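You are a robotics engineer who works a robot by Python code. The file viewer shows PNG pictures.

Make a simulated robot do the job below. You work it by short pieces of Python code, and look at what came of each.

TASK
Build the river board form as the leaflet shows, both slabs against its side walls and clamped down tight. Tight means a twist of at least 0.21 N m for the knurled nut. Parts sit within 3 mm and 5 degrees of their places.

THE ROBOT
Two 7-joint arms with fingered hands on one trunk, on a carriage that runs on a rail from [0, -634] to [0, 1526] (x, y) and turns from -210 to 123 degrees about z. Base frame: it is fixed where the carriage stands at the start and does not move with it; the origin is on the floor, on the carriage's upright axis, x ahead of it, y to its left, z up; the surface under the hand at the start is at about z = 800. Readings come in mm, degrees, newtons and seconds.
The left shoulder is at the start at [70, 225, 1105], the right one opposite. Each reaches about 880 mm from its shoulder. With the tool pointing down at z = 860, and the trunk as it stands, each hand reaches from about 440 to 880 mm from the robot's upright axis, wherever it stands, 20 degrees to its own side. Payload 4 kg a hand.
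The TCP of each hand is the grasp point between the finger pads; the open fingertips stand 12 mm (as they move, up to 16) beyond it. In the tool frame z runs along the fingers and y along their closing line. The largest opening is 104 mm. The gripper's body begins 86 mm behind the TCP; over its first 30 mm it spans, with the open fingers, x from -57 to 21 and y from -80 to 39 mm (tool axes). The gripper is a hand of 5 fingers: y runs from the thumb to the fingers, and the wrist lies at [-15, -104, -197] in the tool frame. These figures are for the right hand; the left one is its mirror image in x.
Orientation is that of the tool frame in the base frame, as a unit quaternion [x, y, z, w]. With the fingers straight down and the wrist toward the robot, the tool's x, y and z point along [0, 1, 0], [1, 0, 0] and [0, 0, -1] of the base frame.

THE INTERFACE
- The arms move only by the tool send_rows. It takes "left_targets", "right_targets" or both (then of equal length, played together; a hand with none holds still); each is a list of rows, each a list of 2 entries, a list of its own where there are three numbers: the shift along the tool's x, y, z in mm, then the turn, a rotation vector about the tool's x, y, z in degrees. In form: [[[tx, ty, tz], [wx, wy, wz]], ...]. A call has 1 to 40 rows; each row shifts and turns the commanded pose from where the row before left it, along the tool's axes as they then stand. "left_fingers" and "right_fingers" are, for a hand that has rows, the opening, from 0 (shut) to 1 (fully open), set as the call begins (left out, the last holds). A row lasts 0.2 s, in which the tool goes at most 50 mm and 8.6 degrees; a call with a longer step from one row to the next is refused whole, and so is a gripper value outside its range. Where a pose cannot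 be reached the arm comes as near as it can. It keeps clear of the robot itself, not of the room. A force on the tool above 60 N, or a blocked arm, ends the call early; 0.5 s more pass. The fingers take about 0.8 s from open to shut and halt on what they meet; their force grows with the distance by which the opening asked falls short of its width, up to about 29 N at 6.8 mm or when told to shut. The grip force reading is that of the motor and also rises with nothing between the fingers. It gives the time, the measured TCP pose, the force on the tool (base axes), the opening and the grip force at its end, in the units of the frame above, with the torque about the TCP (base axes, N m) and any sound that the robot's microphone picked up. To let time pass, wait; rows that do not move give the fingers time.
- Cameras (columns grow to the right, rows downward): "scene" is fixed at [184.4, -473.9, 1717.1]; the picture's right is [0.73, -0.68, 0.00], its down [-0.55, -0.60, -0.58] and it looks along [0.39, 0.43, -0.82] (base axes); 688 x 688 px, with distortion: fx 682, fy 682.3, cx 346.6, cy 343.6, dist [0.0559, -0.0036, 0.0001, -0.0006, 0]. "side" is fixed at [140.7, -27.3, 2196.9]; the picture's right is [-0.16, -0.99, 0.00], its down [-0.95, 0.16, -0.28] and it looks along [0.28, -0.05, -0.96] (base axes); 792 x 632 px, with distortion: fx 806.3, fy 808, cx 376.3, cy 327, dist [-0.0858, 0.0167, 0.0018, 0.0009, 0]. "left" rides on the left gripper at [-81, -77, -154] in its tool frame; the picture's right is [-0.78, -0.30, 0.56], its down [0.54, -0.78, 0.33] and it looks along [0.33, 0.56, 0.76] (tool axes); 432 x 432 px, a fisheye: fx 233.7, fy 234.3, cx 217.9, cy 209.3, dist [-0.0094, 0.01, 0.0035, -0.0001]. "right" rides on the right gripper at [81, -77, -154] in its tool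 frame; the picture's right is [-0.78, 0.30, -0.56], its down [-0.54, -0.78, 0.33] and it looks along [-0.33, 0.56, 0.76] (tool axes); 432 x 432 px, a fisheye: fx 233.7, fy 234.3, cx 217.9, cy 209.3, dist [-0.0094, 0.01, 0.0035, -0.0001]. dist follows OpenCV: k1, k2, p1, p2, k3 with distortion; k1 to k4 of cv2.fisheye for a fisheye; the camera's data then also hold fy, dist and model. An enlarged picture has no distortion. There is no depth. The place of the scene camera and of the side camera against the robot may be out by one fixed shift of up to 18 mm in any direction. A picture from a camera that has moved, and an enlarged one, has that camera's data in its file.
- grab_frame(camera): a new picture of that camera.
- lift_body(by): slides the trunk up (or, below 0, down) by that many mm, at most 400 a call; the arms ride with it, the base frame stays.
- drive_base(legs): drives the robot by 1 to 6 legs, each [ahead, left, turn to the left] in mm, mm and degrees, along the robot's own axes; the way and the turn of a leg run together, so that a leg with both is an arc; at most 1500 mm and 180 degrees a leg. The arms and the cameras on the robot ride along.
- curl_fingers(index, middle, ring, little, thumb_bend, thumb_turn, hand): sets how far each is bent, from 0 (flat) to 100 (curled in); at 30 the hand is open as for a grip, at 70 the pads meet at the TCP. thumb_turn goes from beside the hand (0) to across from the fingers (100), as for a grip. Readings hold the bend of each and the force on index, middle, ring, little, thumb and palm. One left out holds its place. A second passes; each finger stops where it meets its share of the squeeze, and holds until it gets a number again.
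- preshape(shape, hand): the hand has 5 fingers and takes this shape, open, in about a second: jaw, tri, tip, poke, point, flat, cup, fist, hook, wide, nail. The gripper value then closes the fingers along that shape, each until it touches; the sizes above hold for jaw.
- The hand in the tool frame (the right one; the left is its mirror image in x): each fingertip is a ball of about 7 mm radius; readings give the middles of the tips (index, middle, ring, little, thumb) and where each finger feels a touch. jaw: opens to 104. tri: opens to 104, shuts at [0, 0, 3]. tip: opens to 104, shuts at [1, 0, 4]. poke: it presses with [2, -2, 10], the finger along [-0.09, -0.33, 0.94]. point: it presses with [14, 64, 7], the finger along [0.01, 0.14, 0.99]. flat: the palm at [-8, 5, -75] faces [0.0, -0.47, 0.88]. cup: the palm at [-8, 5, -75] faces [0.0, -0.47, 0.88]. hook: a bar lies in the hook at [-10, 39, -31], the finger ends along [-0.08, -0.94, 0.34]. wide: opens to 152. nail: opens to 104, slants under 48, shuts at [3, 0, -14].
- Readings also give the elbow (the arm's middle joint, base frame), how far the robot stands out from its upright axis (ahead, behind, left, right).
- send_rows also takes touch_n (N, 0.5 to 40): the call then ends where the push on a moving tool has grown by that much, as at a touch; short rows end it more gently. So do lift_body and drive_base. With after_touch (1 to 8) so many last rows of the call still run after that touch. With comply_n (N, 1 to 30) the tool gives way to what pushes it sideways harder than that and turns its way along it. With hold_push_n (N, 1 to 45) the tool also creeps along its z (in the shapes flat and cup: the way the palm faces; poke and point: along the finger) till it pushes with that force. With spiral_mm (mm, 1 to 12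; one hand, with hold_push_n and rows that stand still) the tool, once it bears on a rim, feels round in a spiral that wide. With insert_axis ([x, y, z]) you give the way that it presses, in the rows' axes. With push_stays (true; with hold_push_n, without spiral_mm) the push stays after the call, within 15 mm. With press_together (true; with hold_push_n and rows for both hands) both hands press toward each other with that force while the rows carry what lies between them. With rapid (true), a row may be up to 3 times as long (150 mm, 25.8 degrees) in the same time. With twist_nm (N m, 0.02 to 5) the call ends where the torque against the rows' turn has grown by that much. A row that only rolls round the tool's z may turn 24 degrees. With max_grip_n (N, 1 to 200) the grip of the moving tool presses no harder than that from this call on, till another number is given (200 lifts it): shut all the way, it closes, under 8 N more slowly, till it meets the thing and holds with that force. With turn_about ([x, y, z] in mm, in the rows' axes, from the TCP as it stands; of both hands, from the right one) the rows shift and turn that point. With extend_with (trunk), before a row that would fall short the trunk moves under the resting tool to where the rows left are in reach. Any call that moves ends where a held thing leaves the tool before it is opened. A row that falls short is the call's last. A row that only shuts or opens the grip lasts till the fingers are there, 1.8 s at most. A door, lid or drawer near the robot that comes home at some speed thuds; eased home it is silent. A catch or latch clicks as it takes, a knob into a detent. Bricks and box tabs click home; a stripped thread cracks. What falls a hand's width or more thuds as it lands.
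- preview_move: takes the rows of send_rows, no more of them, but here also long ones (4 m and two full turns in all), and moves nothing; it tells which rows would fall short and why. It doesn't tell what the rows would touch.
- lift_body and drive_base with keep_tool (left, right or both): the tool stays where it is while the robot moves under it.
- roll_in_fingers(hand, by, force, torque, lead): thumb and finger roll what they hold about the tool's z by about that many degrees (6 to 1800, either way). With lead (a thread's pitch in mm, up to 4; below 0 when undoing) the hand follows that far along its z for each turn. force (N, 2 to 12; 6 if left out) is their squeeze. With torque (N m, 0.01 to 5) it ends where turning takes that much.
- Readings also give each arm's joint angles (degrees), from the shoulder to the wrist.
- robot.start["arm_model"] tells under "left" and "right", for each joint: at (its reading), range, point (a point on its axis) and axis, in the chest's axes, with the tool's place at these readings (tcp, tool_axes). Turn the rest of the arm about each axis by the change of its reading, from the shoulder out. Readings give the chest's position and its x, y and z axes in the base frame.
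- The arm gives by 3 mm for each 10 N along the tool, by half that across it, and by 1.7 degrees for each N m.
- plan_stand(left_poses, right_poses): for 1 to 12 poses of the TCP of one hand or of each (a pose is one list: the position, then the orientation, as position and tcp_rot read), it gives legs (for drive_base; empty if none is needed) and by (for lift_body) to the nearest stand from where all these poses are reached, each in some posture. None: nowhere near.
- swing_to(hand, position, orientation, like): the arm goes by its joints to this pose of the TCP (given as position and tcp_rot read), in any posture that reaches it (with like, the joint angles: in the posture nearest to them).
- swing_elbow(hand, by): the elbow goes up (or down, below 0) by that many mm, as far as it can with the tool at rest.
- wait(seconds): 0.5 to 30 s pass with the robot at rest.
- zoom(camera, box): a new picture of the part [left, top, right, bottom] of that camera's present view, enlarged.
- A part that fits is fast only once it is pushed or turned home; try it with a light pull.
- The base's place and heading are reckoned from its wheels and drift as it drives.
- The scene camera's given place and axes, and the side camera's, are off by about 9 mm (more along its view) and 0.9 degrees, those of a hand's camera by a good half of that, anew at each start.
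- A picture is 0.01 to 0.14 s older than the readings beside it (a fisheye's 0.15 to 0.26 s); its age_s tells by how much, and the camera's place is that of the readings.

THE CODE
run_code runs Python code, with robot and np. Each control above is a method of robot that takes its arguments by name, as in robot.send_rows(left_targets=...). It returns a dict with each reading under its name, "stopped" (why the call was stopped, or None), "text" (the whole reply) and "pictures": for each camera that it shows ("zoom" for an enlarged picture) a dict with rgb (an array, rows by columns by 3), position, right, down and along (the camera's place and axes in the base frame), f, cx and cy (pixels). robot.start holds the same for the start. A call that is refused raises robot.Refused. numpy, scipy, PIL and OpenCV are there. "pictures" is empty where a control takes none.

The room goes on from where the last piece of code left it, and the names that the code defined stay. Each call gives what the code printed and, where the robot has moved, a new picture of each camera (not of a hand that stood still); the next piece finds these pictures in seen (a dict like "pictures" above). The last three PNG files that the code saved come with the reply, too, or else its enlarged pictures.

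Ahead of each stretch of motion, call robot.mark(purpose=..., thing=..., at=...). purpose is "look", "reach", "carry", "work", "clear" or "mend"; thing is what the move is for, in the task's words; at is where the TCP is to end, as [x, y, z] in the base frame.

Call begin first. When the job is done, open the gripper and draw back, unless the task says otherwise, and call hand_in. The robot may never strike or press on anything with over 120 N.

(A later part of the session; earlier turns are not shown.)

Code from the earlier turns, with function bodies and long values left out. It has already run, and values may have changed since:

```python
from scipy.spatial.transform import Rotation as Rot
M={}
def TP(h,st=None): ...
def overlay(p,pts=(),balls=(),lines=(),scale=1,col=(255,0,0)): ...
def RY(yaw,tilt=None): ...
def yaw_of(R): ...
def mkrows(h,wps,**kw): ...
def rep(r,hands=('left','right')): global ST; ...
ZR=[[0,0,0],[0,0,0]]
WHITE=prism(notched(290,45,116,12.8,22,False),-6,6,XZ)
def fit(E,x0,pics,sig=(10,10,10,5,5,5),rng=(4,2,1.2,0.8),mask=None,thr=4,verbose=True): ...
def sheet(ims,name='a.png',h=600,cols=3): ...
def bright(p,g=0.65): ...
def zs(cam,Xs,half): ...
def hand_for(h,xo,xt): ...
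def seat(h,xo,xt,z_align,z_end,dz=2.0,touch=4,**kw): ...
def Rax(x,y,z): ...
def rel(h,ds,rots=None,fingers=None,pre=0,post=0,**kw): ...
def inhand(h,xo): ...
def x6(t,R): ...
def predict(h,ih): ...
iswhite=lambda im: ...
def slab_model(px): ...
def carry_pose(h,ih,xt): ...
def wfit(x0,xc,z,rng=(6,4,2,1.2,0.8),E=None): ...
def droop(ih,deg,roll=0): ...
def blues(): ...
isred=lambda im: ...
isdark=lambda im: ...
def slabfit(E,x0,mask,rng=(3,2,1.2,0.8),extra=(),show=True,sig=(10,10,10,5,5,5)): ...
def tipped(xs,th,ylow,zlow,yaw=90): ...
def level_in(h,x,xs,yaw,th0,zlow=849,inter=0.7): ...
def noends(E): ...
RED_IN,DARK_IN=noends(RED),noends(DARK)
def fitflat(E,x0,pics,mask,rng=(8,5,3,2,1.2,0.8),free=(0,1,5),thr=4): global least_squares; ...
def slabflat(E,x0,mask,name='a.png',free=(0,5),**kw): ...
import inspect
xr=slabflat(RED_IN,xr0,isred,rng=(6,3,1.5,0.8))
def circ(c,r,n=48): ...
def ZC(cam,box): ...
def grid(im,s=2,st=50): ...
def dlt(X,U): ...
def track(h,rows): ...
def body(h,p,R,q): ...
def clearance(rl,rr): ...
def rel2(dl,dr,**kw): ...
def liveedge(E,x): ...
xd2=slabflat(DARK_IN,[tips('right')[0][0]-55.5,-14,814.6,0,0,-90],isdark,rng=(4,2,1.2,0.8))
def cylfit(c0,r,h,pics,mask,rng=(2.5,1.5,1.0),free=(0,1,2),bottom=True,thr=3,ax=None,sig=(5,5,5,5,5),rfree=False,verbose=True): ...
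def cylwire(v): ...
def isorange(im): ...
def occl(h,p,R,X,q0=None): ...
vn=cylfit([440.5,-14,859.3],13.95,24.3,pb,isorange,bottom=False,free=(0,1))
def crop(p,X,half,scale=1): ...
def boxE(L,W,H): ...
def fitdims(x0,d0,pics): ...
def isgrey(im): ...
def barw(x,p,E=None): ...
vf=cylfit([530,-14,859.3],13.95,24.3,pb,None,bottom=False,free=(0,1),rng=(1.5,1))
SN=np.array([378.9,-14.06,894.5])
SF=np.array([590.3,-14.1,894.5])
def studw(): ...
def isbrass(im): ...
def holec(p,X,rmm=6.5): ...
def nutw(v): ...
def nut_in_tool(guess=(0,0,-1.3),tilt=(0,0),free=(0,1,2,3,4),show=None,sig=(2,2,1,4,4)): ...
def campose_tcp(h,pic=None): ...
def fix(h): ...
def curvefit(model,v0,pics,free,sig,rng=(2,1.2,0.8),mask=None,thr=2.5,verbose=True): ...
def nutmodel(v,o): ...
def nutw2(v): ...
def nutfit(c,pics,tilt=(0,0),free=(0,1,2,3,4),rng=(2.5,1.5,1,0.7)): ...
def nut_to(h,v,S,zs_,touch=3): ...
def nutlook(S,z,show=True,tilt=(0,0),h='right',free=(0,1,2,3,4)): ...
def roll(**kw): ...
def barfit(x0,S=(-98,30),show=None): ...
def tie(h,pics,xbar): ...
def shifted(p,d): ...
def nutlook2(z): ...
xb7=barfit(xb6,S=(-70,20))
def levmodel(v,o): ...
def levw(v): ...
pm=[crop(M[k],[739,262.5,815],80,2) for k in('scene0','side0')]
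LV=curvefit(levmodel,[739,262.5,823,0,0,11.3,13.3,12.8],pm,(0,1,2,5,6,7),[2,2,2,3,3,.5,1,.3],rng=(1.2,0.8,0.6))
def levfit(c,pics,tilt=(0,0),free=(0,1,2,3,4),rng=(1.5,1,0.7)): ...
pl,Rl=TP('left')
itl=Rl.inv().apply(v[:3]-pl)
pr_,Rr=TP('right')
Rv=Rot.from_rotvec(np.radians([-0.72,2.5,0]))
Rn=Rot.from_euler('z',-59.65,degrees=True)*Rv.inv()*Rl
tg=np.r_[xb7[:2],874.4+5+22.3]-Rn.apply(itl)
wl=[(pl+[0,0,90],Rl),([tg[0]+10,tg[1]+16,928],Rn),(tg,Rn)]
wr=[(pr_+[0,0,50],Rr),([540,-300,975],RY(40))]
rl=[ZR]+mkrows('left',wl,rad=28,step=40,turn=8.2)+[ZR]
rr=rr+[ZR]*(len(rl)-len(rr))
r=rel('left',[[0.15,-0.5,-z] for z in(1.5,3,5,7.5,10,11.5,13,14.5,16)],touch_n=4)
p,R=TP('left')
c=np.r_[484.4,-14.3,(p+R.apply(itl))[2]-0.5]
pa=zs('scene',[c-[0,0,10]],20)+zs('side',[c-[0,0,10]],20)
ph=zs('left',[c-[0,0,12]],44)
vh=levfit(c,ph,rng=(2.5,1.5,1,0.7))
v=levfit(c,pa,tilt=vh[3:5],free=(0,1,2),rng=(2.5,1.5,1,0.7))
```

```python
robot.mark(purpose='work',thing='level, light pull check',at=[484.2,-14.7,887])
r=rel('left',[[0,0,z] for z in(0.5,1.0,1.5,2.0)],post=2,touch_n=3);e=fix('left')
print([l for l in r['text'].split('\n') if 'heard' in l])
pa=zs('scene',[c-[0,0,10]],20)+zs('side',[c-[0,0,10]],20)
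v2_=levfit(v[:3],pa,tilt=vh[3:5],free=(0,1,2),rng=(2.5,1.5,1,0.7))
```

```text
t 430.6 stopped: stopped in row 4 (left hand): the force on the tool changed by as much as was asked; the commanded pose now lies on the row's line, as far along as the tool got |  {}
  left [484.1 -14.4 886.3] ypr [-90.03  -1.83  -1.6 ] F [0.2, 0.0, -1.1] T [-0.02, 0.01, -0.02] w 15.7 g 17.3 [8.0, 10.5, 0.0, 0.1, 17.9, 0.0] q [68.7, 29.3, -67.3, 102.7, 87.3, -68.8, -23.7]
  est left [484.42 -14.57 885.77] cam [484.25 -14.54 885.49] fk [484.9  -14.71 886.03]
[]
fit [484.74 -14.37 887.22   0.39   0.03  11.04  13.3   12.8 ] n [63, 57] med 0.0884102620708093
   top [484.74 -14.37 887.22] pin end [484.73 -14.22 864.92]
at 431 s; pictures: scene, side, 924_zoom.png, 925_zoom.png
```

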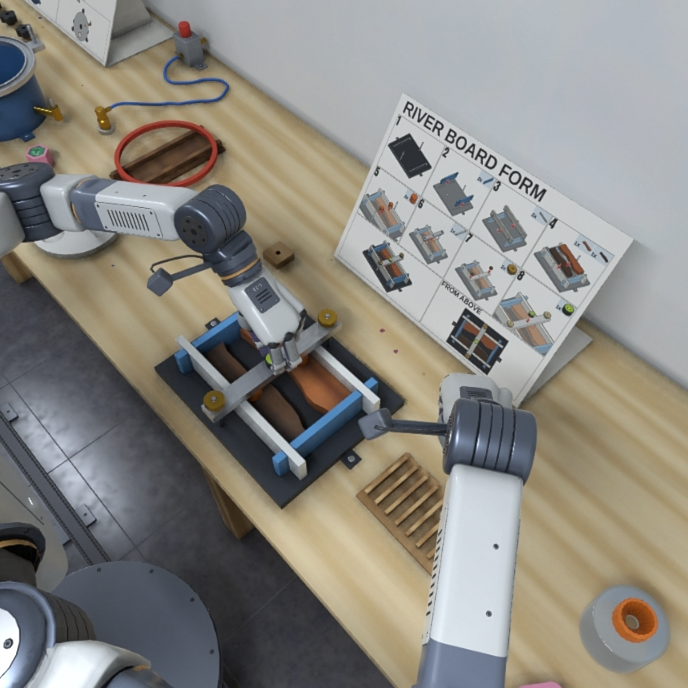

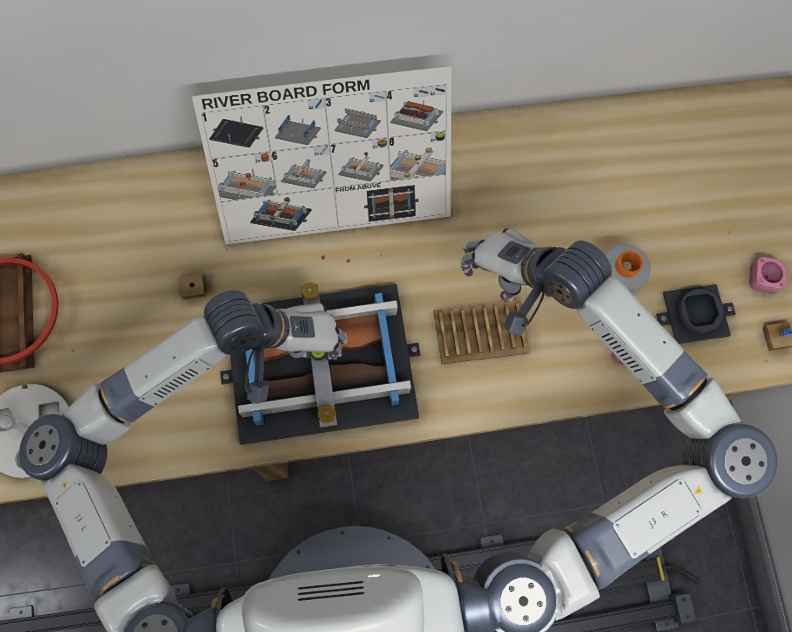

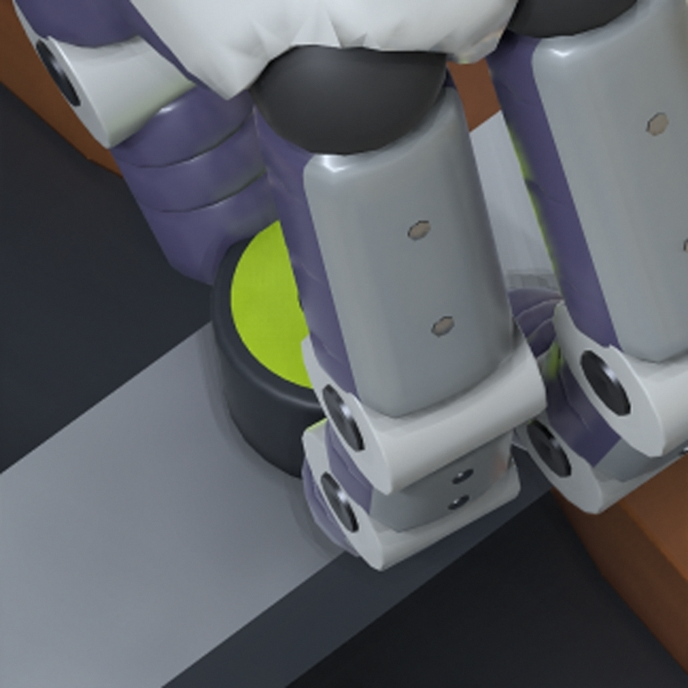

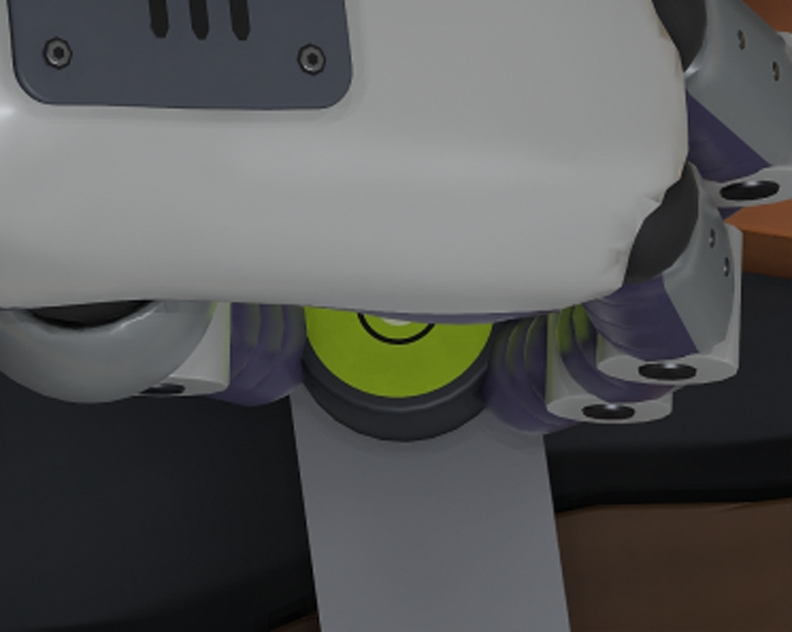

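```python
pl,Rl=TP('left')
robot.mark(purpose='clear',thing='level',at=[520,290,975])
rows=[ZR]+mkrows('left',[(pl+[0,0,55],Rl),([520,290,975],RY(-60))],rad=26,step=40)
r=rep(robot.send_rows(left_targets=rows,left_fingers=0.5),['left'])
c=np.array([484.6,-14.3,887.4])
v=levfit(c,zs('scene',[c],18)+zs('side',[c],18))
for S in(SN,SF):
    cc=np.r_[S[:2],892.1];nutfit(cc,zs('scene',[cc-[0,0,5]],20)+zs('side',[cc-[0,0,5]],20))
xb8=barfit(xb7,S=(-55,55))
xr9=slabflat(RED_IN,xr,isred,rng=(2,1.2,0.8),name='r.png');xd9=slabflat(DARK_IN,xd2,isdark,rng=(2,1.2,0.8),name='r.png')
pq=zs('scene',[[441,-14,845],[530,-14,845]],24)
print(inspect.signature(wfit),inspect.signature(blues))
A=zs('scene',[[485,-14,850]],135)[0];B=zs('side',[[485,-14,850]],100)[0]
sheet([overlay(bright(p),lines=cylwire(v_)) for p,v_ in zip(pq,(vn,vf))],cols=2,h=480,name='c.png')
sheet([bright(A)['rgb']],cols=1,h=1000,name='a.png');sheet([bright(B)['rgb']],cols=1,h=1000,name='b.png')
```

```text
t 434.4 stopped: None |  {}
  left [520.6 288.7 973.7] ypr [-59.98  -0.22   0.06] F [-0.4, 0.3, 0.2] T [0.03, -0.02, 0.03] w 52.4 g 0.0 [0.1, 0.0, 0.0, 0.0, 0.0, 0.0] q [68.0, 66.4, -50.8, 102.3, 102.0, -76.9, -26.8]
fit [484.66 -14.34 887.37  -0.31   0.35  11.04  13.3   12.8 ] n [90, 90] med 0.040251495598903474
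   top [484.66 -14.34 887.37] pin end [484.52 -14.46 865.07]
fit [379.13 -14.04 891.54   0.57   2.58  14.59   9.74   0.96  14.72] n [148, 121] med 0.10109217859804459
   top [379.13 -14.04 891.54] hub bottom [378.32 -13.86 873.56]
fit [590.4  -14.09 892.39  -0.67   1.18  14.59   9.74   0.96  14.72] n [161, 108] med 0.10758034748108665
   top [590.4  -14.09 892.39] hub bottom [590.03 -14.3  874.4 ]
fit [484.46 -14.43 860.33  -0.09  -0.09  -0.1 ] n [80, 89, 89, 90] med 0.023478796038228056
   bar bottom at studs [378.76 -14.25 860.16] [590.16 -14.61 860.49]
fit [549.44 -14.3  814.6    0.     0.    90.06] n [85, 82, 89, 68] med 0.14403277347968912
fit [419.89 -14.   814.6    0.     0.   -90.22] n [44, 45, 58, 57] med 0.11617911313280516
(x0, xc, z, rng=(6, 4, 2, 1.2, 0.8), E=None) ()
at 434 s; pictures: scene, left, side, c.png, a.png, b.png
```

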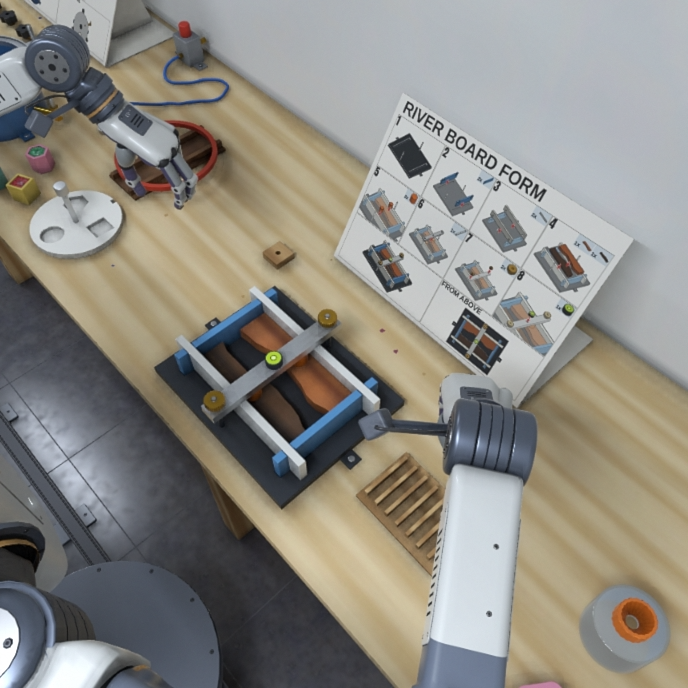

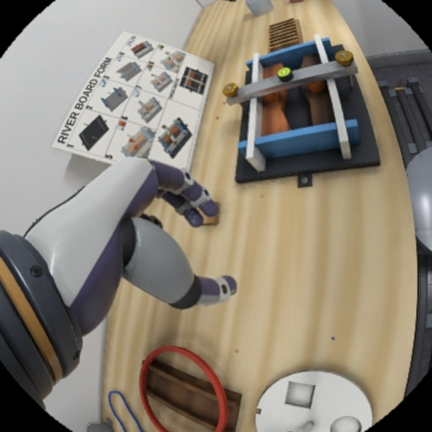

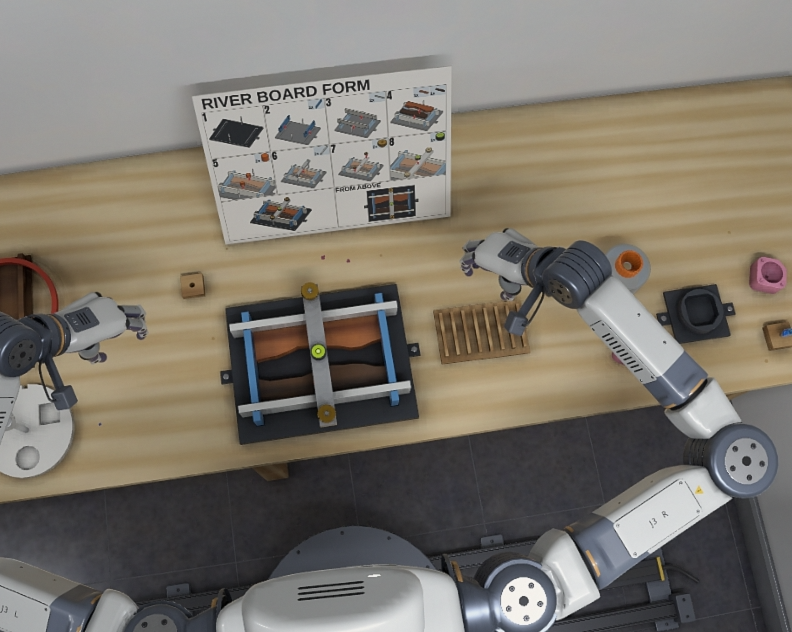

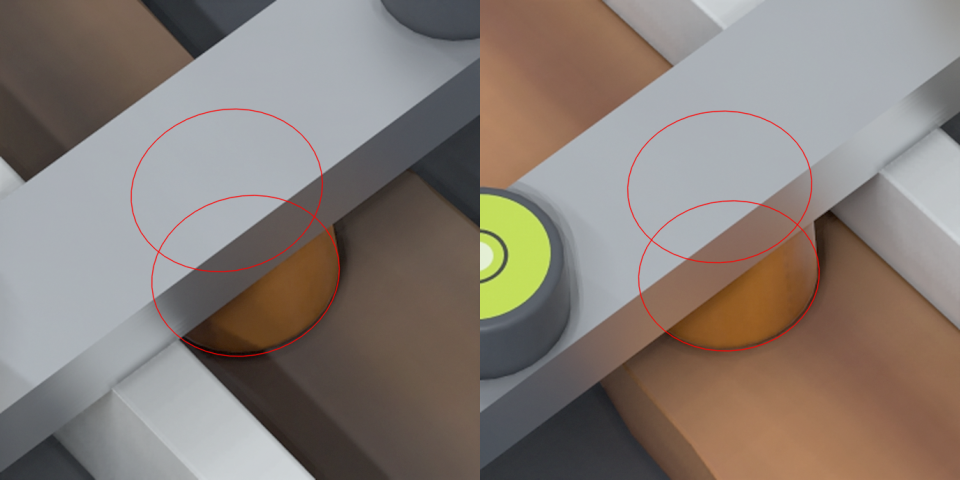

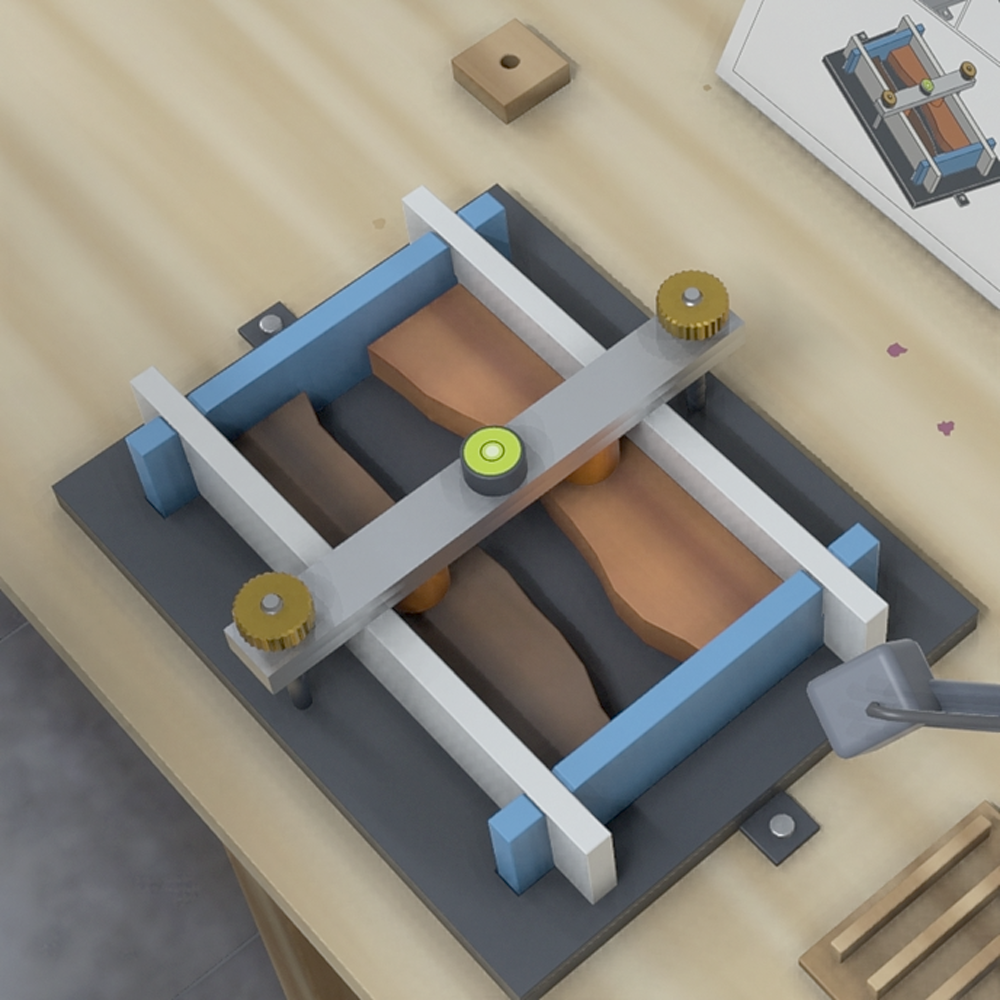

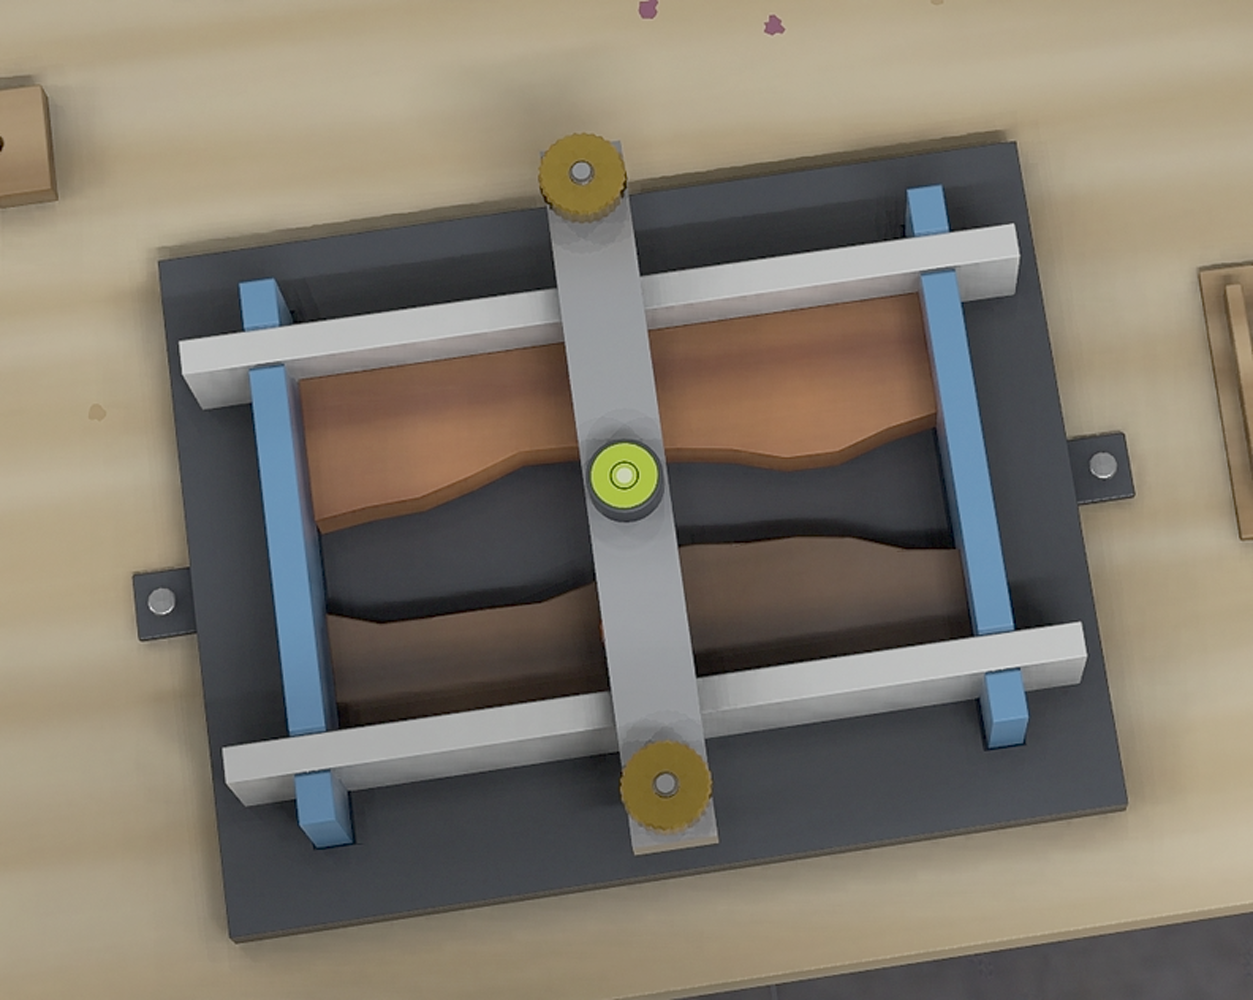

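```python
out=[]
for xc in(413.9,555.8):
    x0=np.array([xc,-14.05,814.6,0,0,90.]);P=[[xc,y,845] for y in(110,-135)]
    pics=zs('scene',P,45)+zs('side',P,45)
    x=fit(WHITE,x0,pics,mask=iswhite,rng=(2,1.2,0.8),sig=(3,3,3,3,3,3));out.append(x)
print('near inner',out[0][0]+6,'dark edge',xd9[0],'| far inner',out[1][0]-6,'red edge',xr9[0])
try: blues()
except Exception as ex: print(ex)
g=zs('side',[[550,60,835],[550,-90,835]],18)+zs('scene',[[550,60,835],[550,-90,835]],18)
sheet([bright(p)['rgb'] for p in g],cols=2,h=440,name='a.png')
s0=robot.start['pictures']
sheet([s0['scene']['rgb'],seen['scene']['rgb'],s0['side']['rgb'],seen['side']['rgb']],cols=2,h=600,name='b.png')
```

```text
fit [413.2  -14.02 814.46  -0.18   0.11  89.94] n [143, 179, 135, 143] med 0.07570045500167939
fit [556.05 -14.18 814.06  -0.37   0.24  89.88] n [145, 150, 144, 149] med 0.06520656126136416
near inner 419.20053739957876 dark edge 419.89109467860885 | far inner 550.0459202798444 red edge 549.4442435344532
fit [484.36 102.14 811.2    0.15   0.04   0.02] n [199, 170, 173, 146] med 0.010400740267995087
fit [ 484.17 -130.01  811.57    0.23   -0.02    0.02] n [231, 151, 177, 150] med 0.025494026475190622
at 434 s; pictures: a.png, b.png
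```

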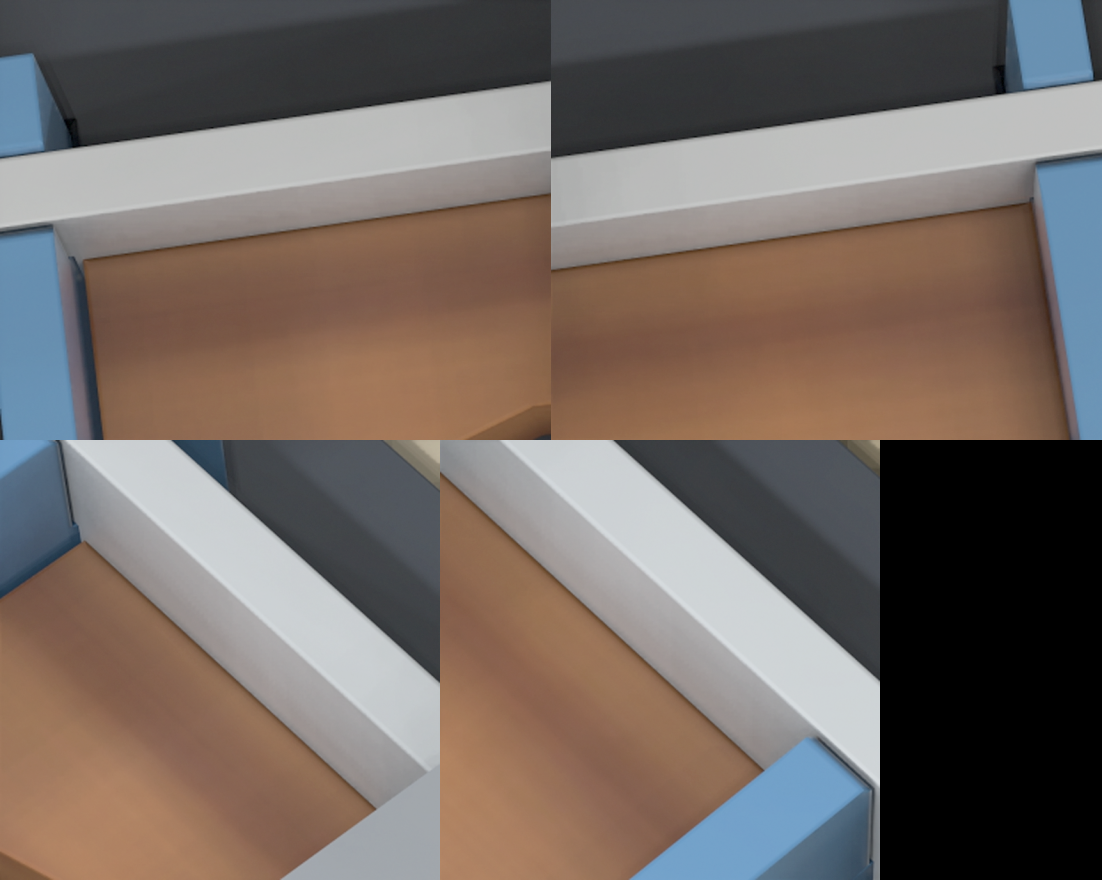

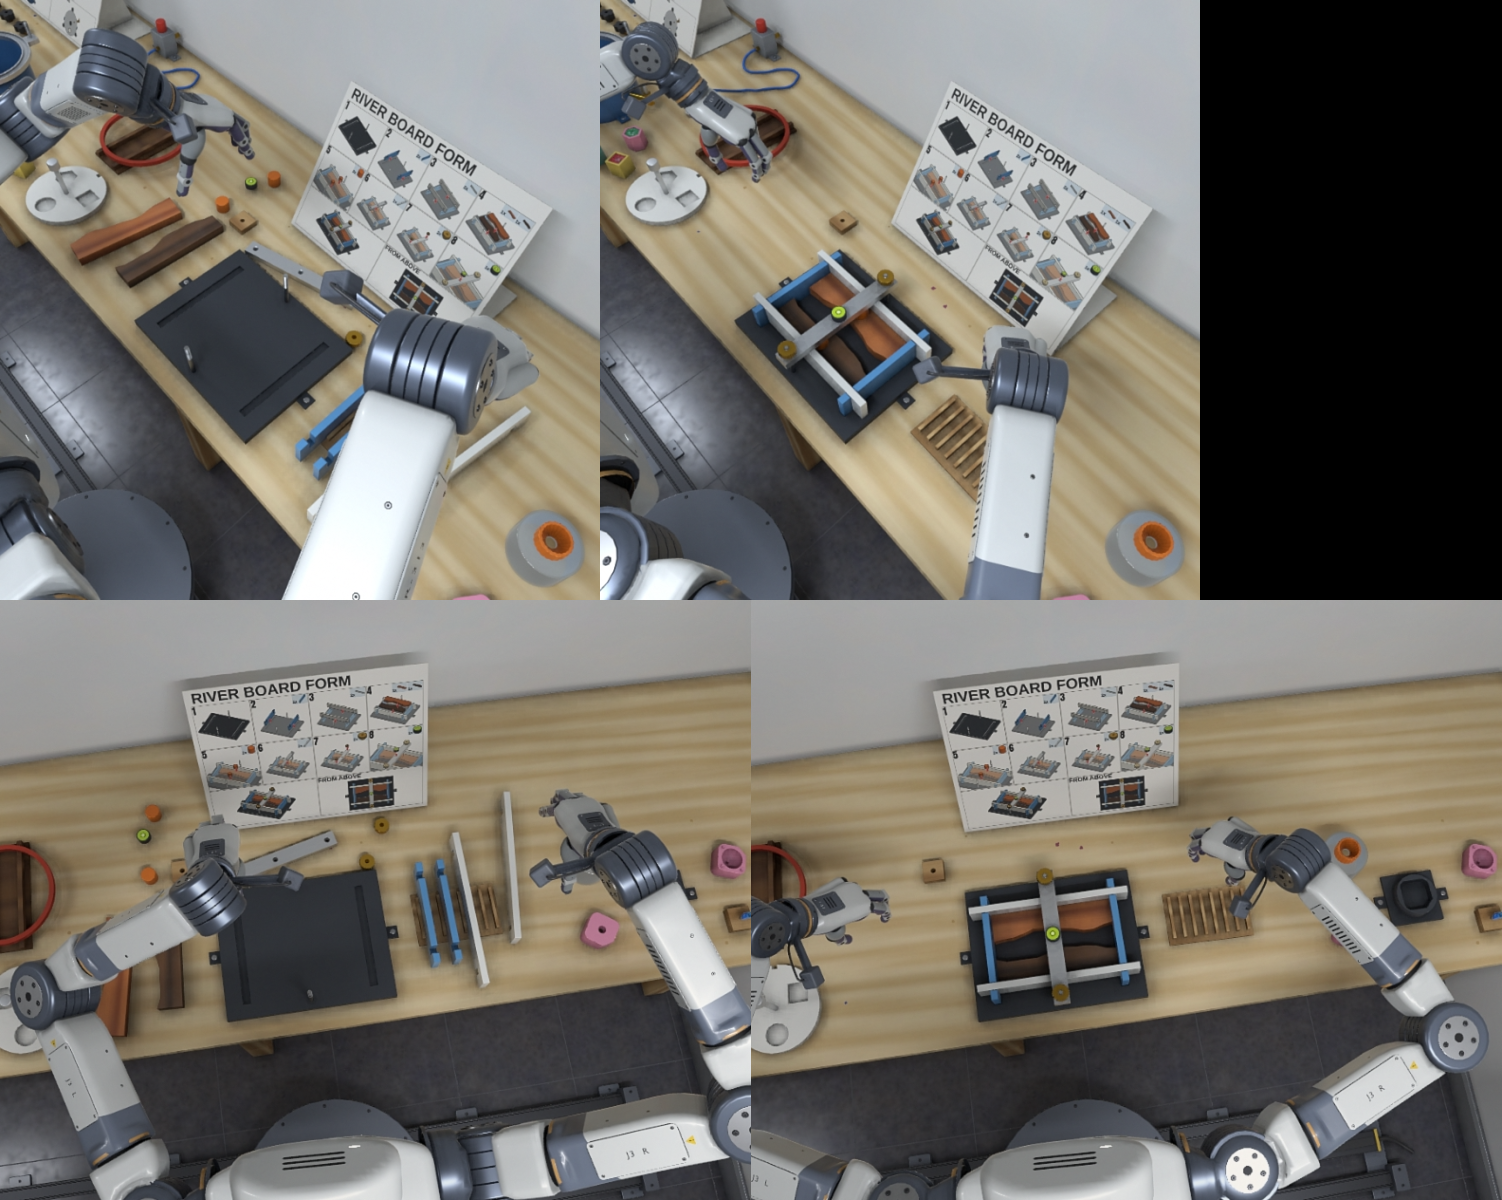

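Request:
hand_in()

```text
Handed in.
```

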